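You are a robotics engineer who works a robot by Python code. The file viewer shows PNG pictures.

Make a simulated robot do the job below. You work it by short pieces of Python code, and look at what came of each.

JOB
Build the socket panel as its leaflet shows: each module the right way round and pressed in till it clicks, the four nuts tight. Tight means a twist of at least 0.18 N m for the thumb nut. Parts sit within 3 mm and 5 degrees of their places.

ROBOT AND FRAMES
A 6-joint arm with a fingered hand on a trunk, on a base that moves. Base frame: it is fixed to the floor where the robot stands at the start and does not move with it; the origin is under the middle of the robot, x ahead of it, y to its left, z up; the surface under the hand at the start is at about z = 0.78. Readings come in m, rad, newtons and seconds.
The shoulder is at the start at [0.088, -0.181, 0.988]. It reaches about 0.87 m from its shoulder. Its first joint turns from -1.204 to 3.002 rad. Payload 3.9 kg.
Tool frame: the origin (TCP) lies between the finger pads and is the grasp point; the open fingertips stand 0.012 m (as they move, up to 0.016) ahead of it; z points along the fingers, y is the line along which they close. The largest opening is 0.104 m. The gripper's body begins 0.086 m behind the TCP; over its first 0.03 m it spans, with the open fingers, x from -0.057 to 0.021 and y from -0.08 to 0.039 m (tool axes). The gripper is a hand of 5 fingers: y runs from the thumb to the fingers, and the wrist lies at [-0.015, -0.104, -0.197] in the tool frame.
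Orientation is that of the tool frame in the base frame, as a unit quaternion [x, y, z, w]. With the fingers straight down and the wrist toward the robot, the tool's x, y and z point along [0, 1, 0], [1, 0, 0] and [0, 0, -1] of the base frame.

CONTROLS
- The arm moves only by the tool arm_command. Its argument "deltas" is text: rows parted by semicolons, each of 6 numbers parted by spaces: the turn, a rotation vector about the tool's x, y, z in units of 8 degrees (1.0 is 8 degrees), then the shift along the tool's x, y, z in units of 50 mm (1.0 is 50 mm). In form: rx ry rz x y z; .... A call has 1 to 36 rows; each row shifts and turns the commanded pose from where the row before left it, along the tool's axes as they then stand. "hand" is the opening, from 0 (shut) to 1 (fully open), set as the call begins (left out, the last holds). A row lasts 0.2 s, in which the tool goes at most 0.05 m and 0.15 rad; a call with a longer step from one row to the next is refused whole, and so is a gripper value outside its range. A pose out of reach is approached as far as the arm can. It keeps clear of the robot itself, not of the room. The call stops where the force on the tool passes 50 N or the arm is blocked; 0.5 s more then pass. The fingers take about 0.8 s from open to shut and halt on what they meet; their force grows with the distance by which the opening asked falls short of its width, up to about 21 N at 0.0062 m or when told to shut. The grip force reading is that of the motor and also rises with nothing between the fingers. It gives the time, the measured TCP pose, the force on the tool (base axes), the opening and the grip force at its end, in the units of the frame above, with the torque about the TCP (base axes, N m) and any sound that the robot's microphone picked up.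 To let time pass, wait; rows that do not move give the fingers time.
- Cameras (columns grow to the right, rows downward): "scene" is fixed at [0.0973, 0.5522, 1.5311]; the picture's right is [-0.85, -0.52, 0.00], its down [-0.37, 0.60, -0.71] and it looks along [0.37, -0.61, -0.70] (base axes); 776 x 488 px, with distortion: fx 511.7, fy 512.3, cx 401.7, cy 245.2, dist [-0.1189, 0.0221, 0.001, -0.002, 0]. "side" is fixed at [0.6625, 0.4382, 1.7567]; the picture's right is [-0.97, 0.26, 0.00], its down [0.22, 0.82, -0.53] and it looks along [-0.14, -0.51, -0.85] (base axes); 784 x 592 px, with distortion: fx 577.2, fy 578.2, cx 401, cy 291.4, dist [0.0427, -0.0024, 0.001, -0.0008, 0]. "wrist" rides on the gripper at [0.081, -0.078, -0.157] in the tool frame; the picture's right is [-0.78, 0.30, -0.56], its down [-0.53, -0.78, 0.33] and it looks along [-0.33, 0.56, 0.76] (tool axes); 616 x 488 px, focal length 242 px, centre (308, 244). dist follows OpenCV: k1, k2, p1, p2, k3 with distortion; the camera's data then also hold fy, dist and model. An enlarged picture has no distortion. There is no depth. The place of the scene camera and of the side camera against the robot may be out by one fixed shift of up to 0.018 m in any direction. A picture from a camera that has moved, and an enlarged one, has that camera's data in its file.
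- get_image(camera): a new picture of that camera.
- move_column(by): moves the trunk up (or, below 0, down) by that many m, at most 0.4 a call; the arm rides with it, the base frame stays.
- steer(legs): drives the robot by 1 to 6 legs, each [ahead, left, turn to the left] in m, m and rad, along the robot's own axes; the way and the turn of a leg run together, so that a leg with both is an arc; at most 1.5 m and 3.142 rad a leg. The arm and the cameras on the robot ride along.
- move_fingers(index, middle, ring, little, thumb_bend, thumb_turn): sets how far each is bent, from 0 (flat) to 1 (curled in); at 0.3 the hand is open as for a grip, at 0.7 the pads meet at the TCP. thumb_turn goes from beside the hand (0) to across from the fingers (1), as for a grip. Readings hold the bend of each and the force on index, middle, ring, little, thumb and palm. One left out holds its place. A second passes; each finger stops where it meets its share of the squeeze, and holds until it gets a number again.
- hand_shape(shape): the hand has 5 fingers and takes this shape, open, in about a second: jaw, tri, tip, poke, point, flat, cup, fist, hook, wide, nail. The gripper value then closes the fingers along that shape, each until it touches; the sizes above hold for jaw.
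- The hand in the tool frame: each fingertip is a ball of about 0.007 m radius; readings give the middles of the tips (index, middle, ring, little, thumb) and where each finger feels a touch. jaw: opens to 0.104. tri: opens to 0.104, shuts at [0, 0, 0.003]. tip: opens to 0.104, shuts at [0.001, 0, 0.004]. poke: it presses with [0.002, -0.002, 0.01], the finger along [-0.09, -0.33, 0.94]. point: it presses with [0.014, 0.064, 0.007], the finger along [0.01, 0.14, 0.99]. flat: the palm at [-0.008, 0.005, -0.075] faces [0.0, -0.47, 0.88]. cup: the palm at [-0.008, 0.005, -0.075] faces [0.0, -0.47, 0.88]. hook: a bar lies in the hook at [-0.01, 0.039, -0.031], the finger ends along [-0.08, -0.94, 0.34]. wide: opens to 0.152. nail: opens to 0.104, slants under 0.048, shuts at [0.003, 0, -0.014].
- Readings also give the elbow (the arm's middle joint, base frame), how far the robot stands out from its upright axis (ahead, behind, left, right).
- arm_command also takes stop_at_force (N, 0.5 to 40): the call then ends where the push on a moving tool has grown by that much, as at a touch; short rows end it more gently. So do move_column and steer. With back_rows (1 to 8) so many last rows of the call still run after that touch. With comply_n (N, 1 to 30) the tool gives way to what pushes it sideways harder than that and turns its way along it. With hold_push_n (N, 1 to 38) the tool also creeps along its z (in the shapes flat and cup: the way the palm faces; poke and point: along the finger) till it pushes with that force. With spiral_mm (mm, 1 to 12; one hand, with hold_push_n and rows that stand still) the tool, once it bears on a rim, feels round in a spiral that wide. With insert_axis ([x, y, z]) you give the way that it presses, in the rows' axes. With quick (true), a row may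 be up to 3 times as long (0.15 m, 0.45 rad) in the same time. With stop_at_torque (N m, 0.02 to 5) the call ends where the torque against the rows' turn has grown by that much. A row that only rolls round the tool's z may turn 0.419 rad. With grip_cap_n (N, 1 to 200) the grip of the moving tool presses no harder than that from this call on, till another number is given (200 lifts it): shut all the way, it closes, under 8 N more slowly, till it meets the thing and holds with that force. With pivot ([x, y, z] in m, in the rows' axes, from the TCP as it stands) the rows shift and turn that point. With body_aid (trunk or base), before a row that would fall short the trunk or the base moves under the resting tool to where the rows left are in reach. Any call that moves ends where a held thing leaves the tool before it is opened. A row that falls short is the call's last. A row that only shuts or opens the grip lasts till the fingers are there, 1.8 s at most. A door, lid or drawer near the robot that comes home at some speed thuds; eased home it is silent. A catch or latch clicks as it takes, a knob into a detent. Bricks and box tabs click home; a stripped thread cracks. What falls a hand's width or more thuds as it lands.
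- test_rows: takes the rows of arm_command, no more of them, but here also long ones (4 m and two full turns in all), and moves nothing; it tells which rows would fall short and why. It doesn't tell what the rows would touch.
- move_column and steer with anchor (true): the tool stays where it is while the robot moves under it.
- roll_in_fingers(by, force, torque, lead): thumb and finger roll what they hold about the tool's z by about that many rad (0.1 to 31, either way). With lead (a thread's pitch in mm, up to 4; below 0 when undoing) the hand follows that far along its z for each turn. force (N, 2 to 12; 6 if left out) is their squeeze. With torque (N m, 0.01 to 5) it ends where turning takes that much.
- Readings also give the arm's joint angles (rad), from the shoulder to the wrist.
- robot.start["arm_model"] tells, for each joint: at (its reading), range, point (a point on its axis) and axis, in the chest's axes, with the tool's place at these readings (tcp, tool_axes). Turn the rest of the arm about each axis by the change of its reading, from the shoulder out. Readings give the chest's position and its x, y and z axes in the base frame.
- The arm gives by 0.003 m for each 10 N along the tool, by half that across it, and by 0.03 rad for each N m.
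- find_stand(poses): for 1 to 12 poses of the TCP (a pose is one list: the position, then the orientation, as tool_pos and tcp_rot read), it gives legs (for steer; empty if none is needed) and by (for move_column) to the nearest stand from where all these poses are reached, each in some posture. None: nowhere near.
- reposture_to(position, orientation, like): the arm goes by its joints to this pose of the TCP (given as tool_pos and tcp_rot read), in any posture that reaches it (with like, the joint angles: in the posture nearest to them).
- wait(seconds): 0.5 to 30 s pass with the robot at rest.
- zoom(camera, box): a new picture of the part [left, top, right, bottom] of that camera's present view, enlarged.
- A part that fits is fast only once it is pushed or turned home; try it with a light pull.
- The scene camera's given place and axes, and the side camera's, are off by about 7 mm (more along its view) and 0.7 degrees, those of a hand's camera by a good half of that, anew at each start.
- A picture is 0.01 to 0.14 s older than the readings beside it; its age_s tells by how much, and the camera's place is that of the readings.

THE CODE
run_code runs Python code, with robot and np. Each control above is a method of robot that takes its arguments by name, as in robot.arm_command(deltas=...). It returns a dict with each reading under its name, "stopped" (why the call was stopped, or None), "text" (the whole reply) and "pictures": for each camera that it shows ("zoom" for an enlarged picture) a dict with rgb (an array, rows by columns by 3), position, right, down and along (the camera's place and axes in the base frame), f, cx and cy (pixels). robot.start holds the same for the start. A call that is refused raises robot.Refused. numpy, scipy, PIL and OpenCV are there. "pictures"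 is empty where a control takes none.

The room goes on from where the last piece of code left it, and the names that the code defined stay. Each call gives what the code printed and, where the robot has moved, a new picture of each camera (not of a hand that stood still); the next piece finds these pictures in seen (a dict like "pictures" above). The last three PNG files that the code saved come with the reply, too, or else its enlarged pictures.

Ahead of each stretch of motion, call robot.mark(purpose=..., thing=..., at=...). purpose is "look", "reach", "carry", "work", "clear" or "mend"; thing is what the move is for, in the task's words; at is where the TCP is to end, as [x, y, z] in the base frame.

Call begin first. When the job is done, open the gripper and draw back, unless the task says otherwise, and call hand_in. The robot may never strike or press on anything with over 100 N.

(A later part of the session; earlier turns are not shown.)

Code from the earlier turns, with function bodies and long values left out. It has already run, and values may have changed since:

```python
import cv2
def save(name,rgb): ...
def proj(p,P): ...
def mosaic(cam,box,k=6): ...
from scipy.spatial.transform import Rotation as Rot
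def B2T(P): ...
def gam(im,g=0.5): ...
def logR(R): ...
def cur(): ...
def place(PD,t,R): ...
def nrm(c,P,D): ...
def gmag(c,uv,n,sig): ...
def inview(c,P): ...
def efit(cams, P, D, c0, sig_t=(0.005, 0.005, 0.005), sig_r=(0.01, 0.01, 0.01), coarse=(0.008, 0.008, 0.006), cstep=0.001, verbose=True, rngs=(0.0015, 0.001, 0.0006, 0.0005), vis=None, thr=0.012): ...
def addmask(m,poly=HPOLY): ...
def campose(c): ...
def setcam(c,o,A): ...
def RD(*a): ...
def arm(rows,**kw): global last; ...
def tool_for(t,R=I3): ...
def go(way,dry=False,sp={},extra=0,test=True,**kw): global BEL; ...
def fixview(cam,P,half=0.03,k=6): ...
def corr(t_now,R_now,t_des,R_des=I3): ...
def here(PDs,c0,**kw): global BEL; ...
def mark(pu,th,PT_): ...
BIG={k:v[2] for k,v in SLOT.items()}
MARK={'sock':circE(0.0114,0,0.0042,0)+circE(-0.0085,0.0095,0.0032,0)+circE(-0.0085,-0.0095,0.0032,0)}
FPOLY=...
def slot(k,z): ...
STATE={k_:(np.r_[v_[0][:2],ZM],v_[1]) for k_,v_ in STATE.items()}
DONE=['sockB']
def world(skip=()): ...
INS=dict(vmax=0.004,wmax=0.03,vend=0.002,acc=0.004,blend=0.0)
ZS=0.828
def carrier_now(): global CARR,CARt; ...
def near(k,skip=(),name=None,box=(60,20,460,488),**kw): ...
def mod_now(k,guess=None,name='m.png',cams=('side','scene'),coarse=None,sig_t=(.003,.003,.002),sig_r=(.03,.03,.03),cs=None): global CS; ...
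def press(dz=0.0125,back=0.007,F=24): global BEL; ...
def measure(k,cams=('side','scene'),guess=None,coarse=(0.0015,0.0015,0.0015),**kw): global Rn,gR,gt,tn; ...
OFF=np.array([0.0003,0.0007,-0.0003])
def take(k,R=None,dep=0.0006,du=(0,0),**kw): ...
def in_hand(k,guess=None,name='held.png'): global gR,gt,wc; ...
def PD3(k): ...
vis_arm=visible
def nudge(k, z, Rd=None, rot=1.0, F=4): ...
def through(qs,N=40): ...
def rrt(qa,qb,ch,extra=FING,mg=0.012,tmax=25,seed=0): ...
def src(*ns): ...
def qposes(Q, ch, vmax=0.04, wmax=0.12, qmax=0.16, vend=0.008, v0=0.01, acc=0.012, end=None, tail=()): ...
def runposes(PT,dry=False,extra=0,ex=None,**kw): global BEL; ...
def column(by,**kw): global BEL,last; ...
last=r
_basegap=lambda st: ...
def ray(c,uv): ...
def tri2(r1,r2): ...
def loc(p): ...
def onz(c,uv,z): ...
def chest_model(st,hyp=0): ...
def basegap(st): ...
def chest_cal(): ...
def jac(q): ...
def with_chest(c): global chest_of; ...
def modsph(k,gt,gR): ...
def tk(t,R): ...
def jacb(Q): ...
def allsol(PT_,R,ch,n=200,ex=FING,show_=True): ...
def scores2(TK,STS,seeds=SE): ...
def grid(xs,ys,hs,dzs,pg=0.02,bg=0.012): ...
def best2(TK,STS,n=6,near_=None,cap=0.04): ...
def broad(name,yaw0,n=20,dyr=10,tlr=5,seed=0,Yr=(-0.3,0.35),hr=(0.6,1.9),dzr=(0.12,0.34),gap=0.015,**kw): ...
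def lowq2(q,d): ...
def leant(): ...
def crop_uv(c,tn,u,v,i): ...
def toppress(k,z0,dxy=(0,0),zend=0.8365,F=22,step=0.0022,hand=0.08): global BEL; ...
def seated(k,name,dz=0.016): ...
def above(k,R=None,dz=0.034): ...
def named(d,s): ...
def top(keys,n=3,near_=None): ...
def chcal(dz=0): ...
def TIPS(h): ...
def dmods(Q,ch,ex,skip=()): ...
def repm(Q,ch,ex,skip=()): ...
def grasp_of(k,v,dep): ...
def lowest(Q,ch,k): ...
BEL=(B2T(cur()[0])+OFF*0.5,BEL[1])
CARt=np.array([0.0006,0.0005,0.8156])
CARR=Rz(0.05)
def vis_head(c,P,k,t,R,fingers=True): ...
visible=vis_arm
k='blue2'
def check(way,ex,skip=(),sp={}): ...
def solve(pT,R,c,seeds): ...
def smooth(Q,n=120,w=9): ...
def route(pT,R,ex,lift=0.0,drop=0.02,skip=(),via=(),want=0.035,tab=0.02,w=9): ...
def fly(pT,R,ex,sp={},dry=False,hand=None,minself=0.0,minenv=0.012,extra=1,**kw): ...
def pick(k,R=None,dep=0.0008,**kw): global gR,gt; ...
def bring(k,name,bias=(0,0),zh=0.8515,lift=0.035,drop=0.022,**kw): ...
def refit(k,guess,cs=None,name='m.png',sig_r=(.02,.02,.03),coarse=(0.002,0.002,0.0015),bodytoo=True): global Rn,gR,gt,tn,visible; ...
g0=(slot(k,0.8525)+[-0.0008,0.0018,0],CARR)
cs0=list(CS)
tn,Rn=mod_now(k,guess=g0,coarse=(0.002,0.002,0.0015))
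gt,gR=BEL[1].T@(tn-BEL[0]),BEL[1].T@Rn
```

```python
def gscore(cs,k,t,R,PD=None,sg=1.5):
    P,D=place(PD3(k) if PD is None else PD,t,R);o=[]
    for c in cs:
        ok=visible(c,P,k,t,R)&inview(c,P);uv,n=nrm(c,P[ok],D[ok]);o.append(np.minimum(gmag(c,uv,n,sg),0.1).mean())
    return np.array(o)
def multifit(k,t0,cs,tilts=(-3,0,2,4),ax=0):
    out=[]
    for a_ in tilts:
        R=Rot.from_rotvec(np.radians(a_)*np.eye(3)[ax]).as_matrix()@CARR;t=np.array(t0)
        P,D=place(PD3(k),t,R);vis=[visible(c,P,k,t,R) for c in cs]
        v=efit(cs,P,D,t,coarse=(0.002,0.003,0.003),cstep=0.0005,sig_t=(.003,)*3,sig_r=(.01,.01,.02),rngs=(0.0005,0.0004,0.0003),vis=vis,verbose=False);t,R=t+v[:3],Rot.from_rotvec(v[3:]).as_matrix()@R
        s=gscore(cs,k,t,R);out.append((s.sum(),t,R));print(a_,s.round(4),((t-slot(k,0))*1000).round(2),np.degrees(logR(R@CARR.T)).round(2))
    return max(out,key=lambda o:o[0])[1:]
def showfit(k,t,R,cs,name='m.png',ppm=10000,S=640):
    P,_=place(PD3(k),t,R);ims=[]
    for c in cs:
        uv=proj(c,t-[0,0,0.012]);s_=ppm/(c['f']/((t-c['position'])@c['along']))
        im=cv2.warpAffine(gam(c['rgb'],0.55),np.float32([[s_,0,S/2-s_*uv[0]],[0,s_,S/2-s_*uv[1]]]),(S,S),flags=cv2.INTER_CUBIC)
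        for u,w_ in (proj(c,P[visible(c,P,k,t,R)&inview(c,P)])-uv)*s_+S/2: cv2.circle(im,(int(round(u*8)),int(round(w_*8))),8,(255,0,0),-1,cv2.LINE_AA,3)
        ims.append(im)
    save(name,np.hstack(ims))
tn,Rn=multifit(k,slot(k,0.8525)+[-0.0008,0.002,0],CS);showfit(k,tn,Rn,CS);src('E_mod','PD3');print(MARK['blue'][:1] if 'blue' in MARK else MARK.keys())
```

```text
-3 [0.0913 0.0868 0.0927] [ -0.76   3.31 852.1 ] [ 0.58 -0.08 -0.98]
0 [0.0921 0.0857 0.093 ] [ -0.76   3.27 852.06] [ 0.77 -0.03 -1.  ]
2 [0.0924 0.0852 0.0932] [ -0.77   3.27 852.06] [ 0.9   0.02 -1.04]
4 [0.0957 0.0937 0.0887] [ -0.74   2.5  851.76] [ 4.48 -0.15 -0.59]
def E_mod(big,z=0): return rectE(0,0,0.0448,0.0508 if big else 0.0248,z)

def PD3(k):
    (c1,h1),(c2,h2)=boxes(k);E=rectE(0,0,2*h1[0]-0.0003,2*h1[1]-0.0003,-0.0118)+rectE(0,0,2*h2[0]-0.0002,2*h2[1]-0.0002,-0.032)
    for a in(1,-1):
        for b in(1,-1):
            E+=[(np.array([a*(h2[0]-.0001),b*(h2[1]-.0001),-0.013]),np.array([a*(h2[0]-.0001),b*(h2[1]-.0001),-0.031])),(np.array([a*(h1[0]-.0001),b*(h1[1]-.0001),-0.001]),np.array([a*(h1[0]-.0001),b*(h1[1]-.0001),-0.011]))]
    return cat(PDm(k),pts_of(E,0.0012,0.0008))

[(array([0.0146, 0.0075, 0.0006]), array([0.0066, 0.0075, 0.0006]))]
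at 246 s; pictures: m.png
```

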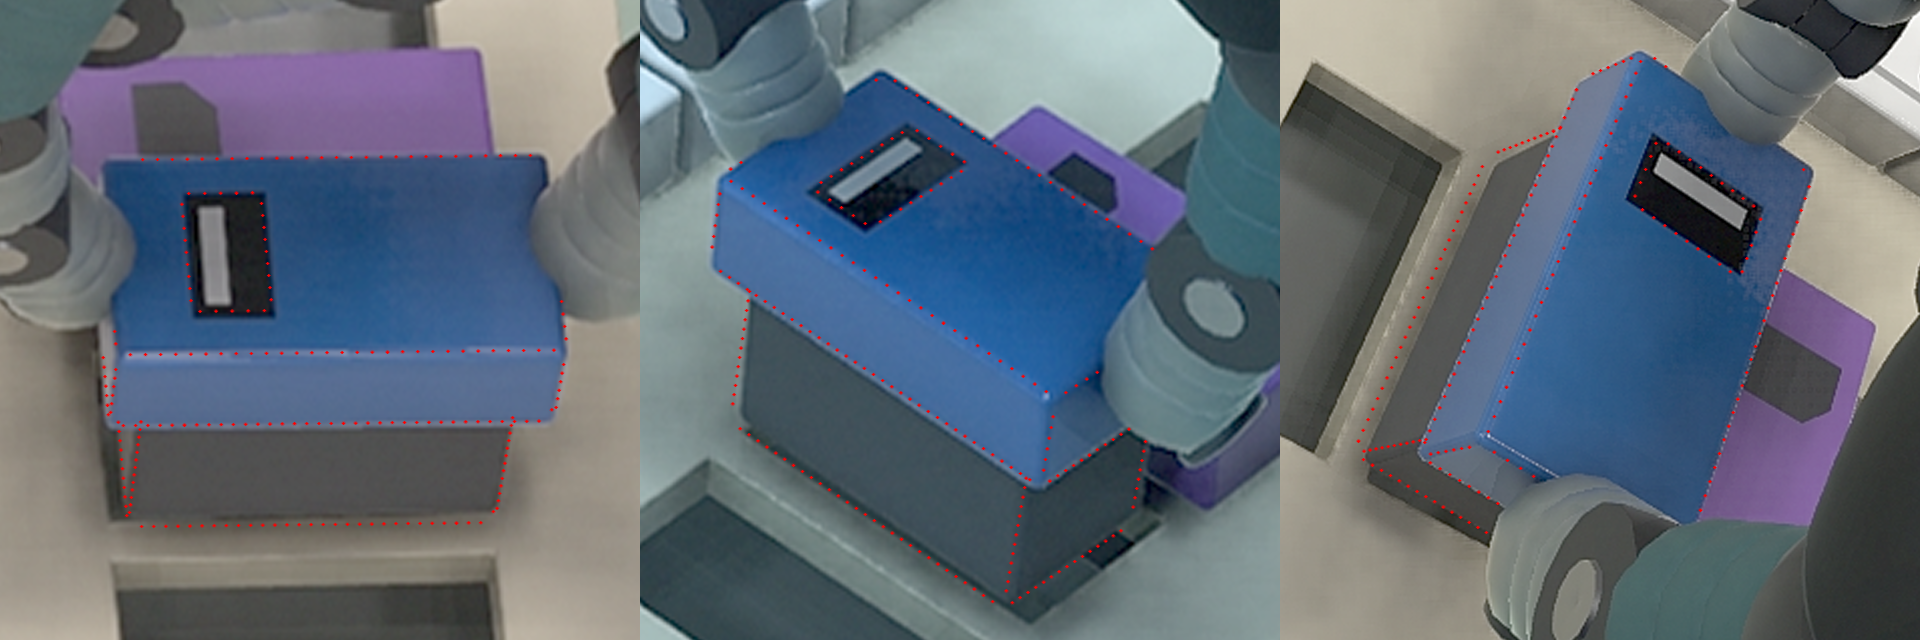

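```python
tn,Rn=multifit(k,slot(k,0.8525)+[-0.0008,0.002,0],CS,tilts=(0.5,));showfit(k,tn,Rn,CS)
gt,gR=BEL[1].T@(tn-BEL[0]),BEL[1].T@Rn;print(gt,((tn+Rn@[0,0,-0.03]-slot(k,0))*1000).round(2))
```

```text
0.5 [0.0922 0.0855 0.093 ] [ -0.76   3.26 852.04] [ 0.81 -0.03 -1.  ]
[0.0028 0.0007 0.0041] [ -0.74   3.69 822.05]
at 246 s; pictures: m.png
```

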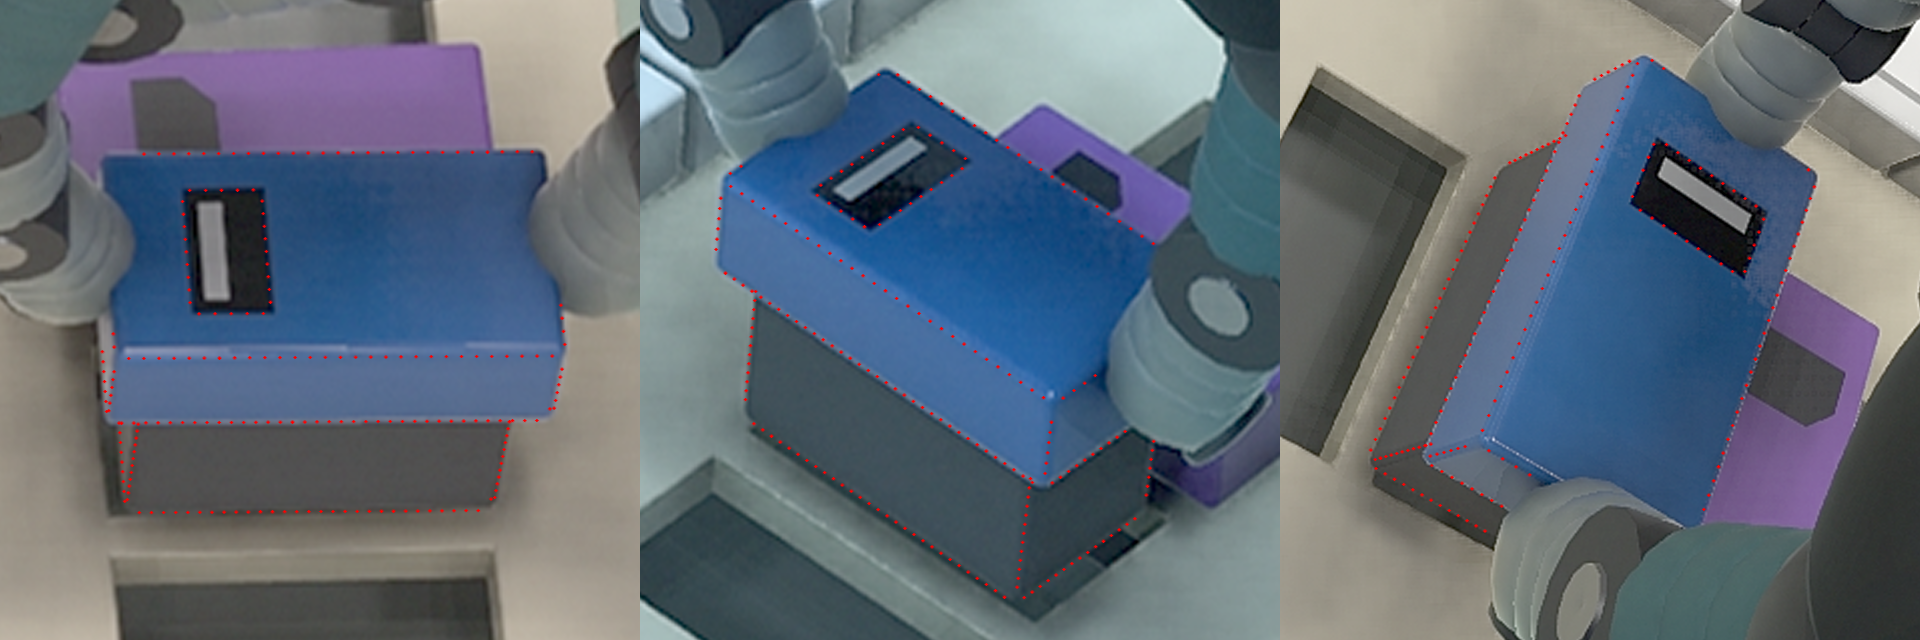

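```python
def measure2(k,guess=None,tilts=(0,),co=(0.0025,0.003,0.002),cams=('side','scene'),land=None):
    global tn,Rn,gt,gR,CS
    here(world((k,)),CARt,box=(0,20,460,488),sig_r=(.003,)*3,coarse=(0.003,0.003,0.003),cstep=0.0005)
    t0,R0=(BEL[0]+BEL[1]@gt,BEL[1]@gR) if guess is None else guess
    CS=[fixview(c,t0,0.04) for c in cams]+[setcam(addmask(mosaic('wrist',[235,215,375,345],4),FPOLY),*campose(wc))];out=[]
    for a_ in tilts:
        R=Rot.from_rotvec([np.radians(a_),0,0]).as_matrix()@R0;t=np.array(t0);P,D=place(PD3(k),t,R);vis=[visible(c,P,k,t,R)&~rim(c,P,t,R,k) for c in CS]
        v=efit(CS,P,D,t,coarse=co,cstep=0.0005,sig_t=(.003,)*3,sig_r=(.012,.012,.025),rngs=(0.0006,0.0005,0.0004,0.0003),vis=vis);t,R=t+v[:3],Rot.from_rotvec(v[3:]).as_matrix()@R;out.append((gscore(CS,k,t,R).sum(),t,R))
    _,tn,Rn=max(out,key=lambda o:o[0]);gt,gR=BEL[1].T@(tn-BEL[0]),BEL[1].T@Rn;bt=tn+Rn@[0,0,-0.03]
    print('module z %.4f'%tn[2],'off slot mm',((tn-slot(k,0))[:2]*1000).round(2),'bottom',((bt-slot(k,0))[:2]*1000).round(2),'deg',np.degrees(logR(Rn@CARR.T)).round(2),'gt',gt);showfit(k,tn,Rn,CS,ppm=7500,S=520)
def rim(c,P,t,R,k):
    # top edges that are not silhouettes (rounded, shiny)
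    L=(P-t)@R;o=(np.array(c['position'])-t)@R;hw=0.0254 if BIG[k] else 0.0124;top=np.abs(L[:,2])<0.0002
    return top&(((np.abs(L[:,0])>0.0222)&(np.sign(L[:,0])*o[0]>0.0224))|((np.abs(L[:,1])>hw-0.0002)&(np.sign(L[:,1])*o[1]>hw)))
nudge(k,0.8495,F=5);measure2(k)
```

```text
rows 2 ikerr 0.0000 clear board/wedge/wall/table [0.161 0.198 0.454 0.097] self 0.126 jmargin 0.31 maxdq 0.01 |q6|min 1.58 qend [-0.33  0.51  2.2  -0.14 -1.58  1.21]
t 246.8 stop None T [-0.0357  0.0637  0.854 ] F [-0.1, -0.4, -0.1] M [-0.03, 0.02, 0.01] w 0.0373 ff [19.9, 0.0, 0.0, 0.1, 19.8, 0.1]
   touch : [[0.0021, 0.0216, 0.0044], None, None, None, [0.0013, -0.0227, 0.0026]]
   stops so far : 2
   read-bel mm [-0.2  1.8  0.8] deg [ 0.12 -0.03 -0.28]
efit shift mm [-0.3  -0.85  0.28] turn deg [-0.06  0.    0.03] n [842] of [966] med res mm 0.160
tool [-0.035   0.0639  0.8536] off mm [ 0.7  0.2 -0.4] rot vs down [-1.02 -0.2   0.86] roff [-0.05 -0.09 -0.  ]
efit shift mm [ 0.09 -0.25 -0.4 ] turn deg [ 1.13  0.38 -0.12] n [177, 188, 179] of [178, 192, 179] med res mm 0.181
module z 0.8490 off slot mm [1.35 0.74] bottom [1.21 1.37] deg [ 1.21  0.26 -0.4 ] gt [0.0025 0.0008 0.0045]
at 247 s; pictures: scene, wrist, side, m.png
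```

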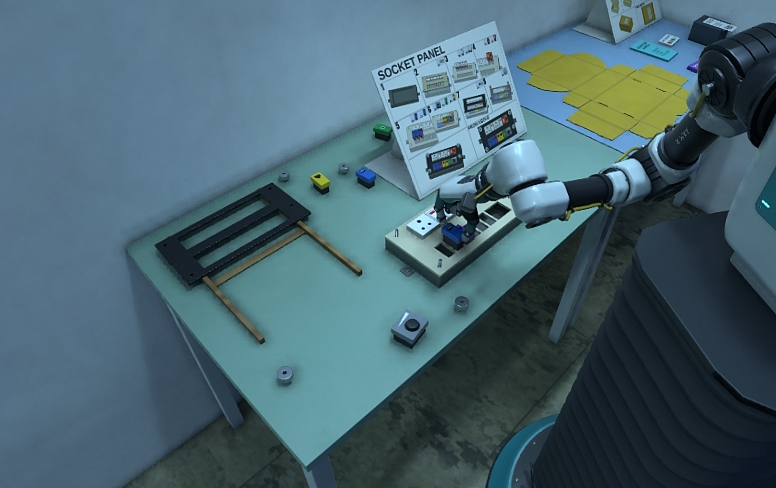

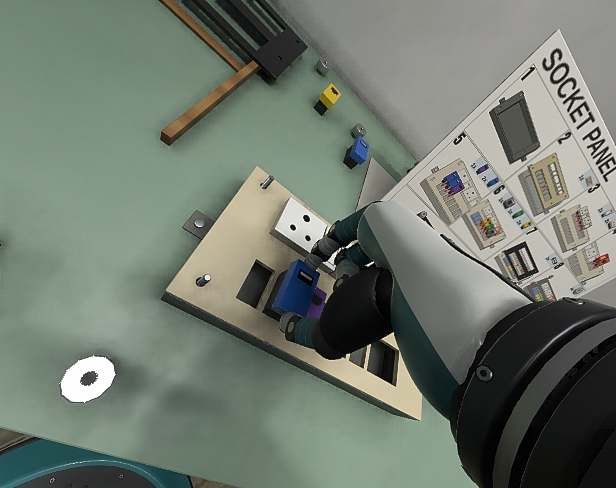

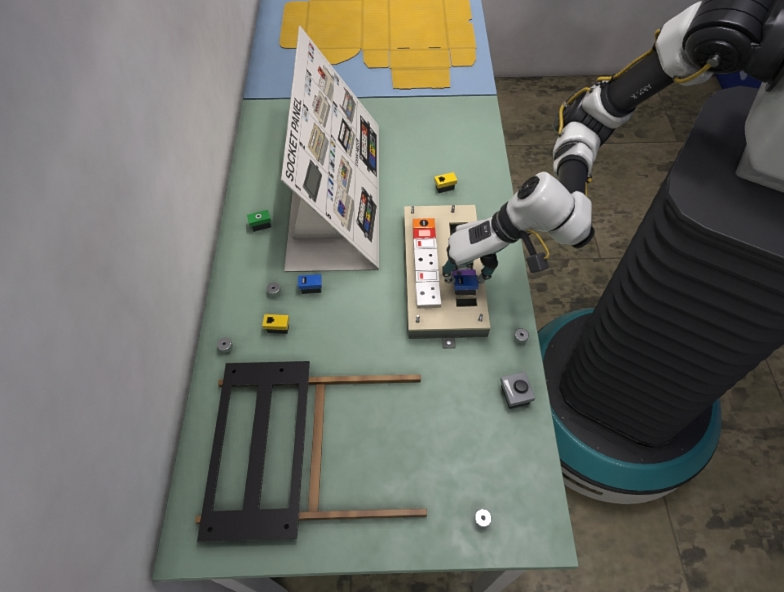

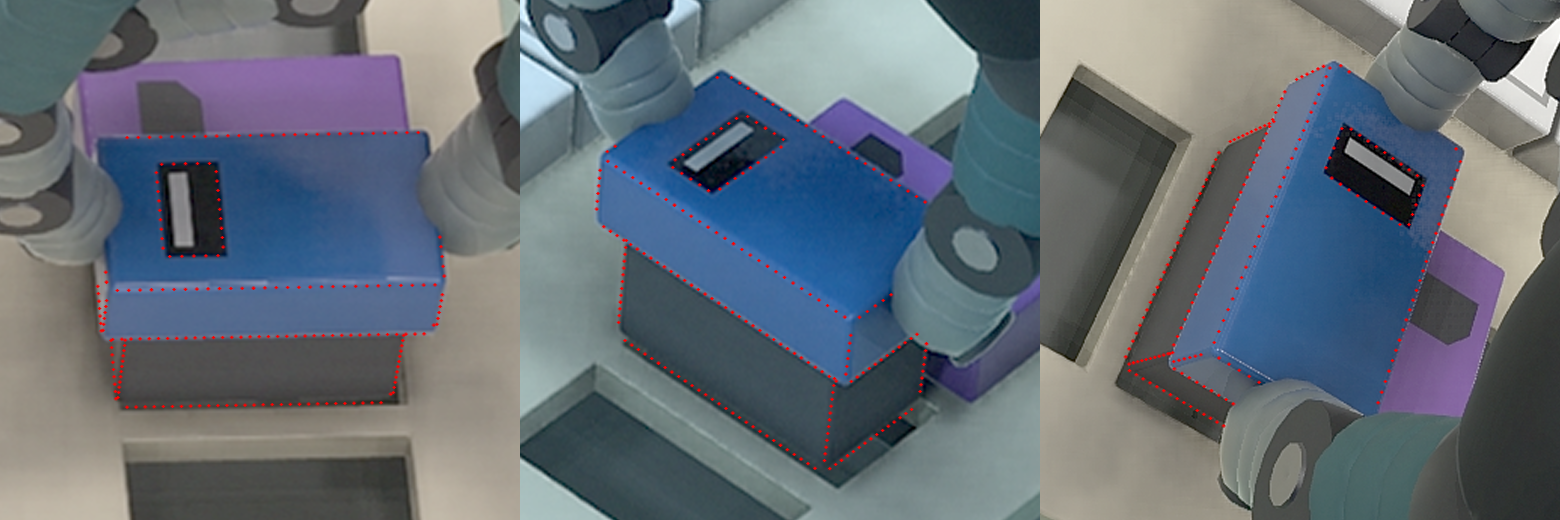

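```python
def slide(z_now,dxy=(0,0),z1=0.8325,F=9):
    global BEL
    Rt=BEL[1].T;n=int(np.ceil((z_now-z1)/0.003));rows=([np.r_[0,0,0,Rt@np.array([dxy[0],dxy[1],0])/0.05]] if np.hypot(*dxy)>0.0002 else [])
    d=z_now-z1-0.001;rows+=[np.r_[0,0,0,Rt@np.array([0,0,-0.001])/0.05]]+[np.r_[0,0,0,Rt@np.array([0,0,-d/(n-1)])/0.05]]*(n-1)+[np.zeros(6)]
    r=arm(rows,stop_at_force=F);BEL=(BEL[0]+[dxy[0],dxy[1],z1-z_now],BEL[1]) if r['stopped'] is None else (B2T(cur()[0])+OFF,BEL[1]);return r
def seat(k,name,dxy,dz=0.0135):
    mark('work',name,slot(k,ZS+0.003));r=slide(tn[2],dxy);leant();h=None
    if r['stopped'] is None and abs(r['wrist_force'][2])<8: h=press(dz=dz);leant()
    measure2(k,guess=(slot(k,0.8282),CARR) if h else None);return h
seat(k,'blue module',(-0.0011,-0.0010),dz=0.0145)
```

```text
t 248.5 stop stopped in row 6: the force on the tool changed by as much as was asked; the commanded pose now lies on the row's line, as far along as the tool got T [-0.0354  0.0624  0.8518] F [1.2, 0.3, 2.7] M [0.02, 0.03, 0.0] w 0.0374 ff [20.4, 0.1, 0.1, 0.0, 19.7, 0.0]
   touch : [[0.0015, 0.0221, 0.0041], None, None, None, [-0.0002, -0.0237, 0.0024]]
   stops so far : 2
   stopped in row 6 : the force on the tool changed by as much as was asked; the commanded pose now lies on the row's line, as far along as the tool got
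['stops so far: 2', "stopped in row 6: the force on the tool changed by as much as was asked; the commanded pose now lies on the row's line, as far along as the tool got"]
efit shift mm [-0.79  0.48 -0.8 ] turn deg [ 0.07  0.04 -0.1 ] n [826] of [943] med res mm 0.157
tool [-0.0359  0.0625  0.8516] off mm [-0.5  0.1 -0.2] rot vs down [-0.65 -0.44  0.87] roff [0.03 0.05 0.09]
efit shift mm [-0.12 -0.39  0.59] turn deg [-2.72 -0.09  1.93] n [136, 147, 134] of [138, 147, 134] med res mm 0.145
module z 0.8476 off slot mm [ 0.28 -0.96] bottom [ 0.31 -1.56] deg [-1.14 -0.04  1.54] gt [0.0021 0.0006 0.004 ]
at 248 s; pictures: scene, wrist, side, m.png
```

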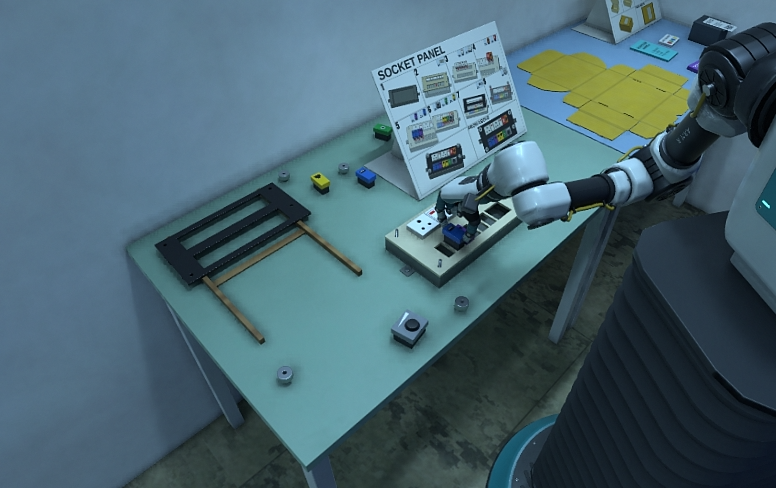

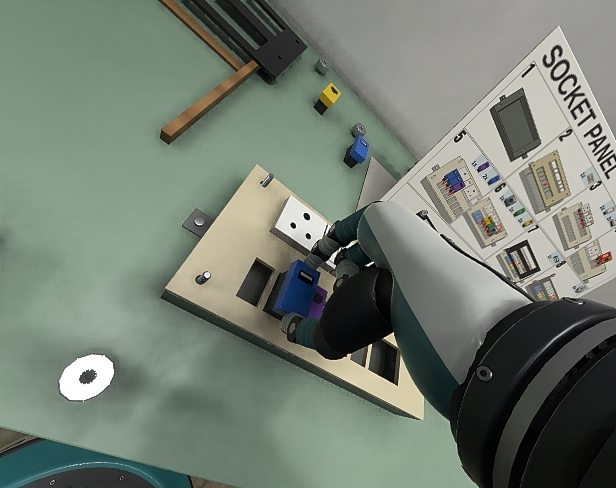

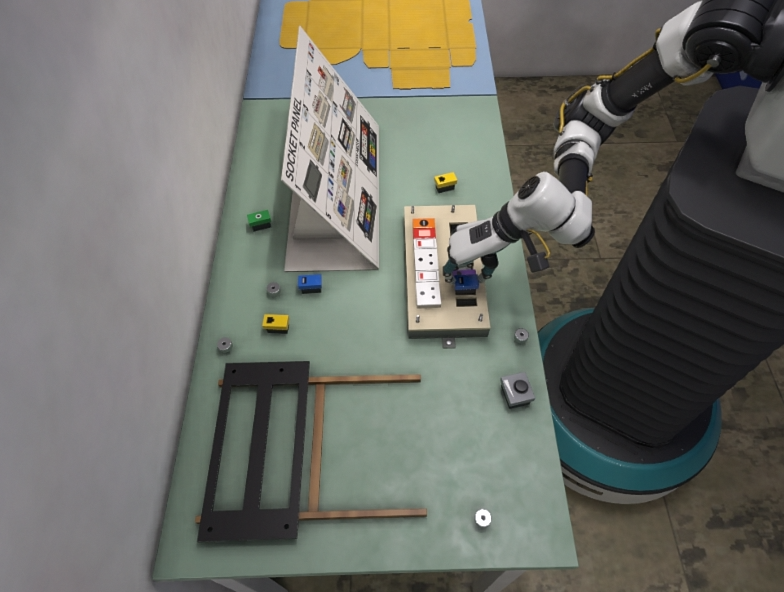

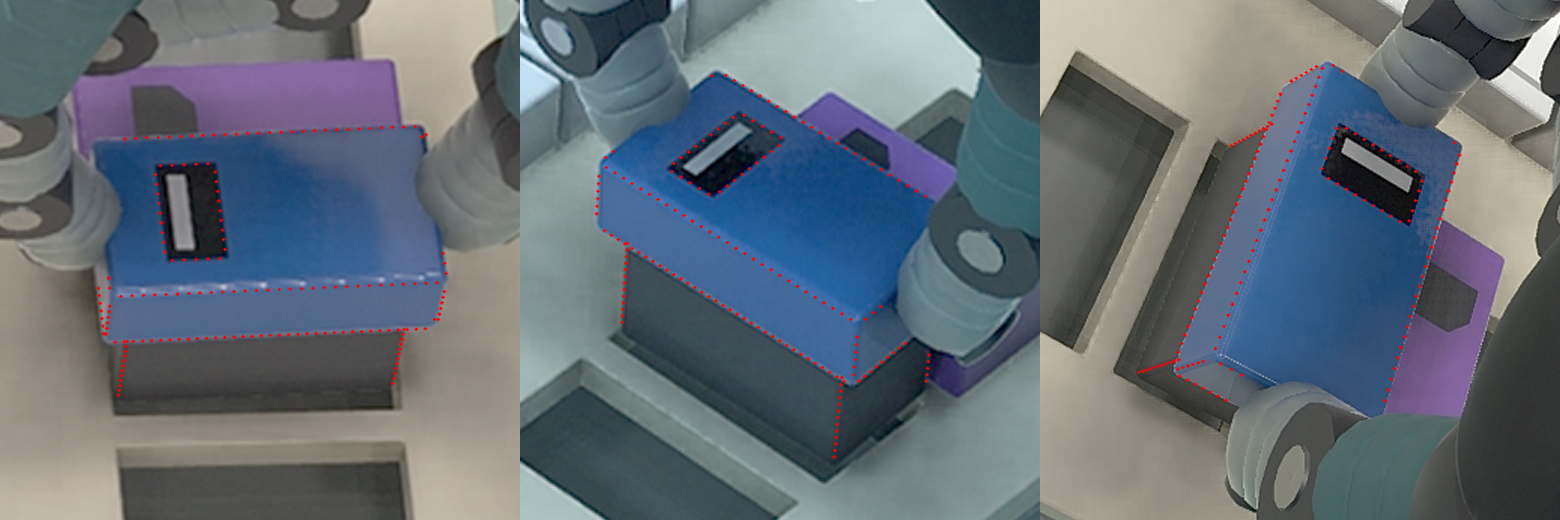

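```python
mark('mend','blue module',slot(k,0.853))
p1,R1=corr(tn,Rn,slot(k,0.8490)+[0,0.0002,0],CARR)
go([(BEL[0]+[0,0,0.0012],BEL[1]),(p1,R1)],sp=dict(INS,vmax=0.002),extra=1)
_v=visible
def vis_nb(c,P,k,t,R,fingers=True): return vis_arm(c,P,k,t,R,fingers)&(((P-t)@R)[:,2]>-0.0285)
visible=vis_nb
measure2(k)
```

```text
rows 2 ikerr 0.0000 clear board/wedge/wall/table [0.161 0.197 0.454 0.096] self 0.127 jmargin 0.32 maxdq 0.02 |q6|min 1.57 qend [-0.34  0.5   2.2  -0.15 -1.57  1.26]
t 249.3 stop None T [-0.0368  0.0619  0.8502] F [-0.3, 0.1, 0.3] M [0.02, -0.01, -0.01] w 0.0374 ff [19.4, 0.0, 0.0, 0.1, 19.5, 0.1]
   touch : [[0.0018, 0.0217, 0.0035], None, None, None, [0.0011, -0.023, 0.0026]]
   stops so far : 2
   read-bel mm [-1.1 -1.6 -3. ] deg [-0.42  0.49  0.24]
efit shift mm [ 0.48 -0.41 -1.41] turn deg [ 0.08 -0.01 -0.13] n [811] of [918] med res mm 0.161
tool [-0.0368  0.0629  0.8513] off mm [0.1 0.9 1.1] rot vs down [-0.    0.01 -0.26] roff [-0.07 -0.08  0.18]
efit shift mm [-0.12  0.54 -0.19] turn deg [ 0.48 -0.58 -1.02] n [137, 139, 132] of [139, 139, 132] med res mm 0.115
module z 0.8472 off slot mm [-0.66 -0.04] bottom [-0.56 -0.04] deg [-0.01 -0.18 -0.6 ] gt [0.0027 0.0005 0.0041]
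at 249 s; pictures: scene, wrist, side, m.png
```

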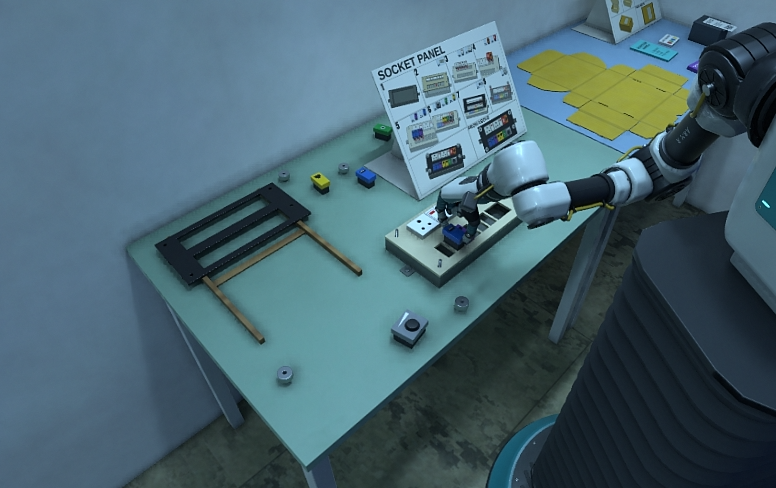

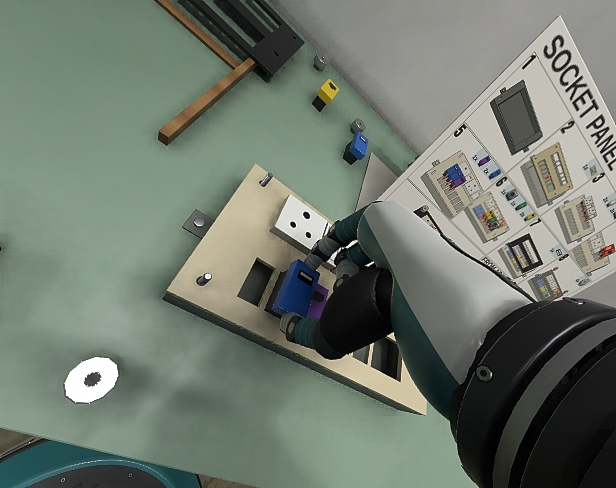

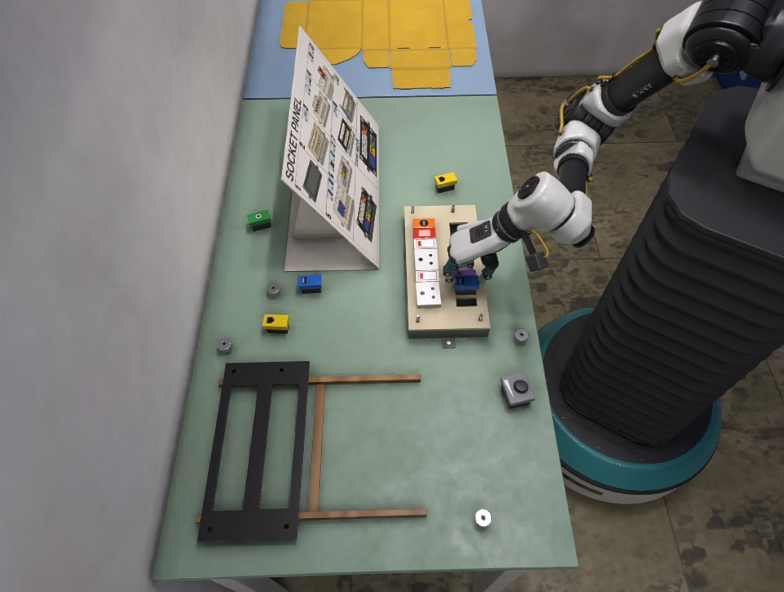

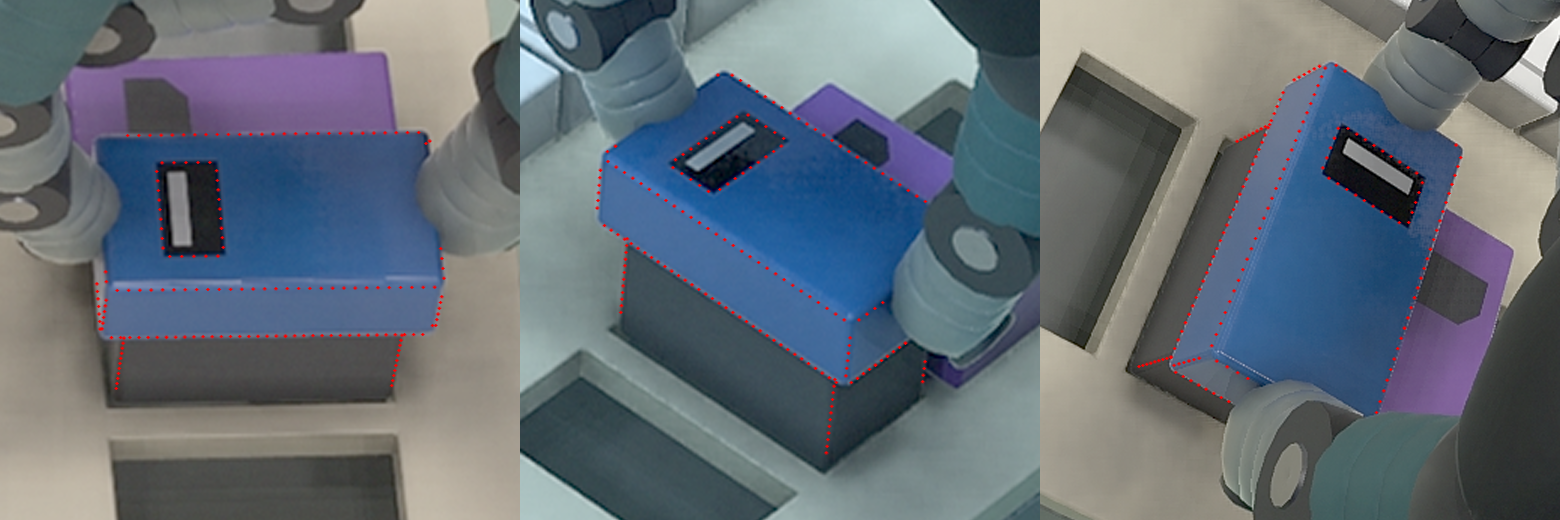

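```python
seat(k,'blue module',(0.0003,0.0),dz=0.0145)
```

```text
t 251.0 stop None T [-0.0381  0.0623  0.8384] F [1.7, -1.6, 4.2] M [0.01, -0.07, -0.02] w 0.0374 ff [20.9, 0.0, 0.0, 0.1, 18.6, 0.0]
   touch : [[0.0019, 0.0216, 0.0038], None, None, None, [0.0012, -0.0236, 0.0034]]
   stops so far : 2
['stops so far: 2']
t 253.9 stop None T [-0.036   0.0627  0.831 ] F [-2.5, 0.0, 5.1] M [-0.02, 0.04, 0.02] w 0.0377 ff [18.8, 0.1, 0.1, 0.0, 21.1, 0.0]
   touch : [[0.001, 0.0222, 0.0042], None, None, None, [0.001, -0.023, 0.0037]]
   heard : snap
   stops so far : 2
['heard: snap', 'stops so far: 2']
efit shift mm [-0.8   1.23  0.71] turn deg [ 0.01  0.05 -0.05] n [702] of [806] med res mm 0.151
tool [-0.0364  0.0631  0.8315] off mm [-0.4  0.4  0.5] rot vs down [ 0.2  -0.09 -0.34] roff [ 0.04 -0.11  0.03]
efit shift mm [-0.42  0.03 -0.17] turn deg [-0.14 -0.27 -0.64] n [116, 113, 114] of [117, 113, 114] med res mm 0.083
module z 0.8280 off slot mm [-0.42  0.03] bottom [-0.27 -0.04] deg [-0.14 -0.27 -0.64] gt [0.0025 0.0004 0.0035]
at 254 s; pictures: scene, wrist, side, m.png
```

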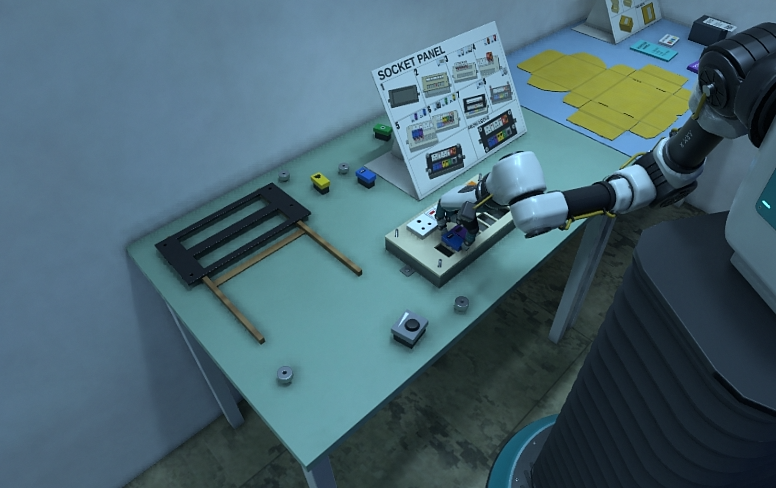

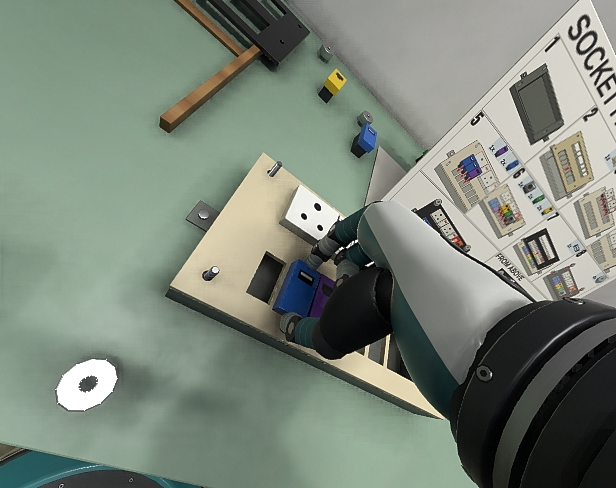

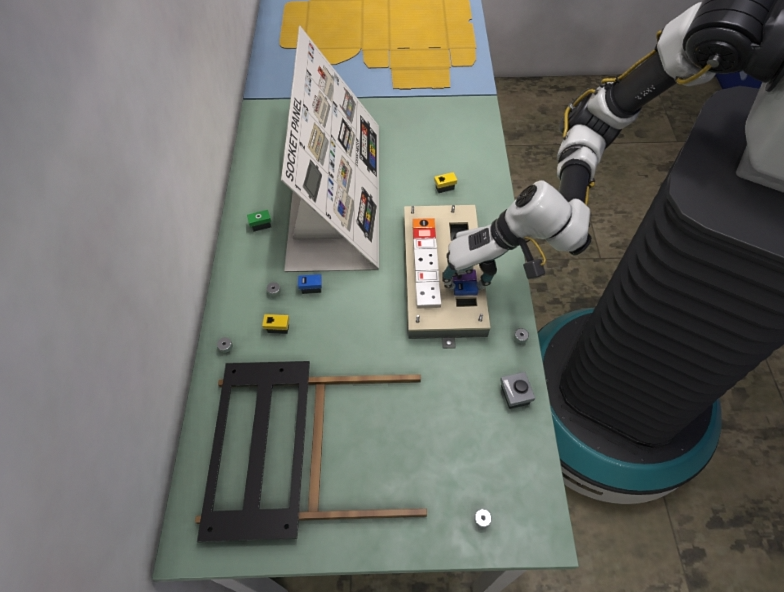

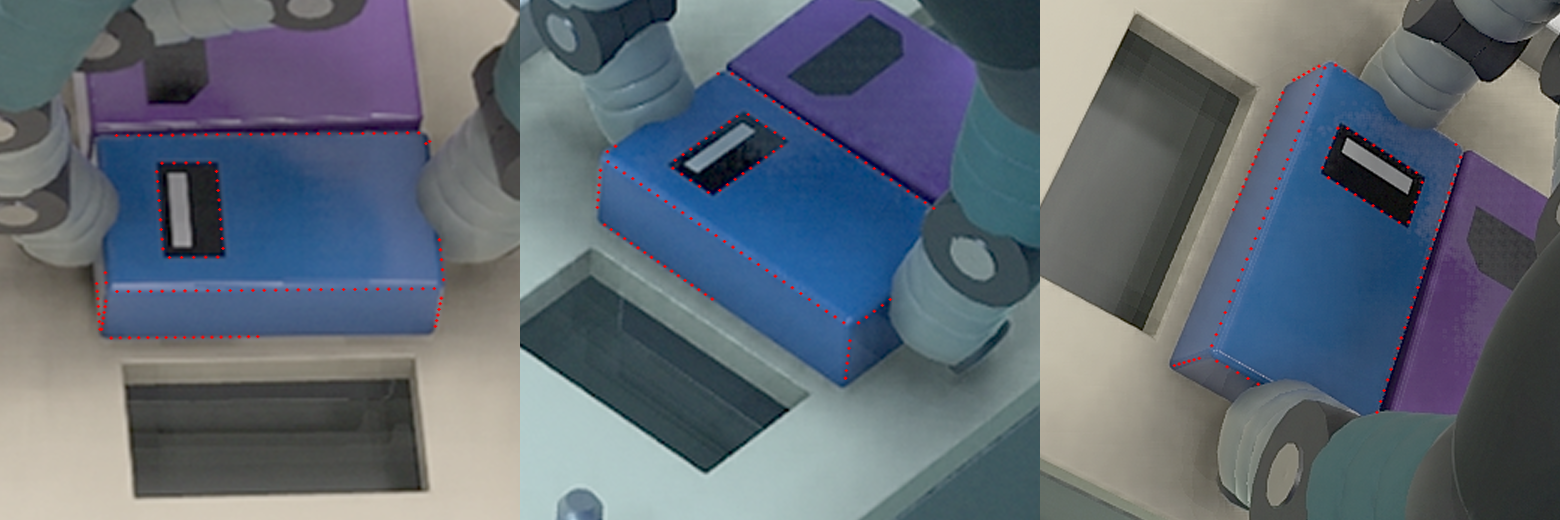

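```python
def letgo(k,name,h=0.5,dz=0.022):
    global BEL
    DONE.append(k);STATE[k]=(slot(k,ZS),CARR);mark('clear',name,BEL[0]+[0,0,dz])
    d=BEL[1].T@np.array([0,0,1.])/0.05
    r=arm([np.zeros(6),np.r_[0,0,0,d*0.001],np.r_[0,0,0,d*0.004],np.r_[0,0,0,d*(dz-0.005)/2],np.r_[0,0,0,d*(dz-0.005)/2]],hand=h);BEL=(B2T(cur()[0])+OFF,BEL[1]);return r
letgo(k,'blue module')
k='blue1';mark('reach','blue module',STATE[k][0]+[0,0,0.003])
Rb=STATE[k][1]@RD(0,0,-21);pa,Ra=above(k,Rb)
fly(pa,Ra,TIPS(0.6),hand=0.6,lift=0.012,drop=0.012)
near(k,name='w.png',box=(0,70,460,488))
```

```text
t 256.8 stop None T [-0.0363  0.0625  0.8508] F [0.6, 0.5, 0.1] M [0.02, 0.0, 0.01] w 0.0519 ff [0.1, 0.0, 0.1, 0.0, 0.0, 0.1]
   stops so far : 2
 env 0.022 at 0.97 sph 25 table 0.000 self 0.126 jm 0.28 q2max 0.64 q4min 0.89 |q6|min 1.16 len 0.33
{'sockA': (0.009, 0.0), 'sockB': (0.034, 0.0), 'sw1': (0.012, 0.0), 'blue1': (0.026, 1.0), 'blue2': (0.016, 0.0), 'purple': (0.019, 0.0)}
smin 0.054
rows 12 ikerr 0.0000 clear board/wedge/wall/table [0.022 0.089 0.155 0.085] self 0.135 jmargin 0.28 maxdq 0.19 |q6|min 1.16 qend [ 0.53  0.63  0.89 -0.12 -1.16  0.62]
 env 0.022 at 0.90 sph 25 table 0.000 self 0.126 jm 0.28 q2max 0.64 q4min 0.89 |q6|min 1.16 len 0.32
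t 260.4 stop None T [0.264  0.0291 0.8457] F [-0.6, 0.6, -0.4] M [0.02, -0.03, 0.01] w 0.0608 ff [0.0, 0.0, 0.0, 0.1, 0.1, 0.0]
   stops so far : 2
   read-bel mm [-0.5 -2.2  1.7] deg [-0.24  0.15 -0.22] q [ 0.51  0.64  0.92 -0.12 -1.18  0.63]
['stops so far: 2']
efit shift mm [-0.03  0.25  0.67] turn deg [-0.27  0.14 -0.16] n [489] of [489] med res mm 0.076
tool [0.264  0.0298 0.8454] off mm [-0.   0.7 -0.3] rot vs down [-20.96  -0.52   2.8 ] roff [ 0.27 -0.16  0.17]
at 260 s; pictures: scene, wrist, side, w.png
```

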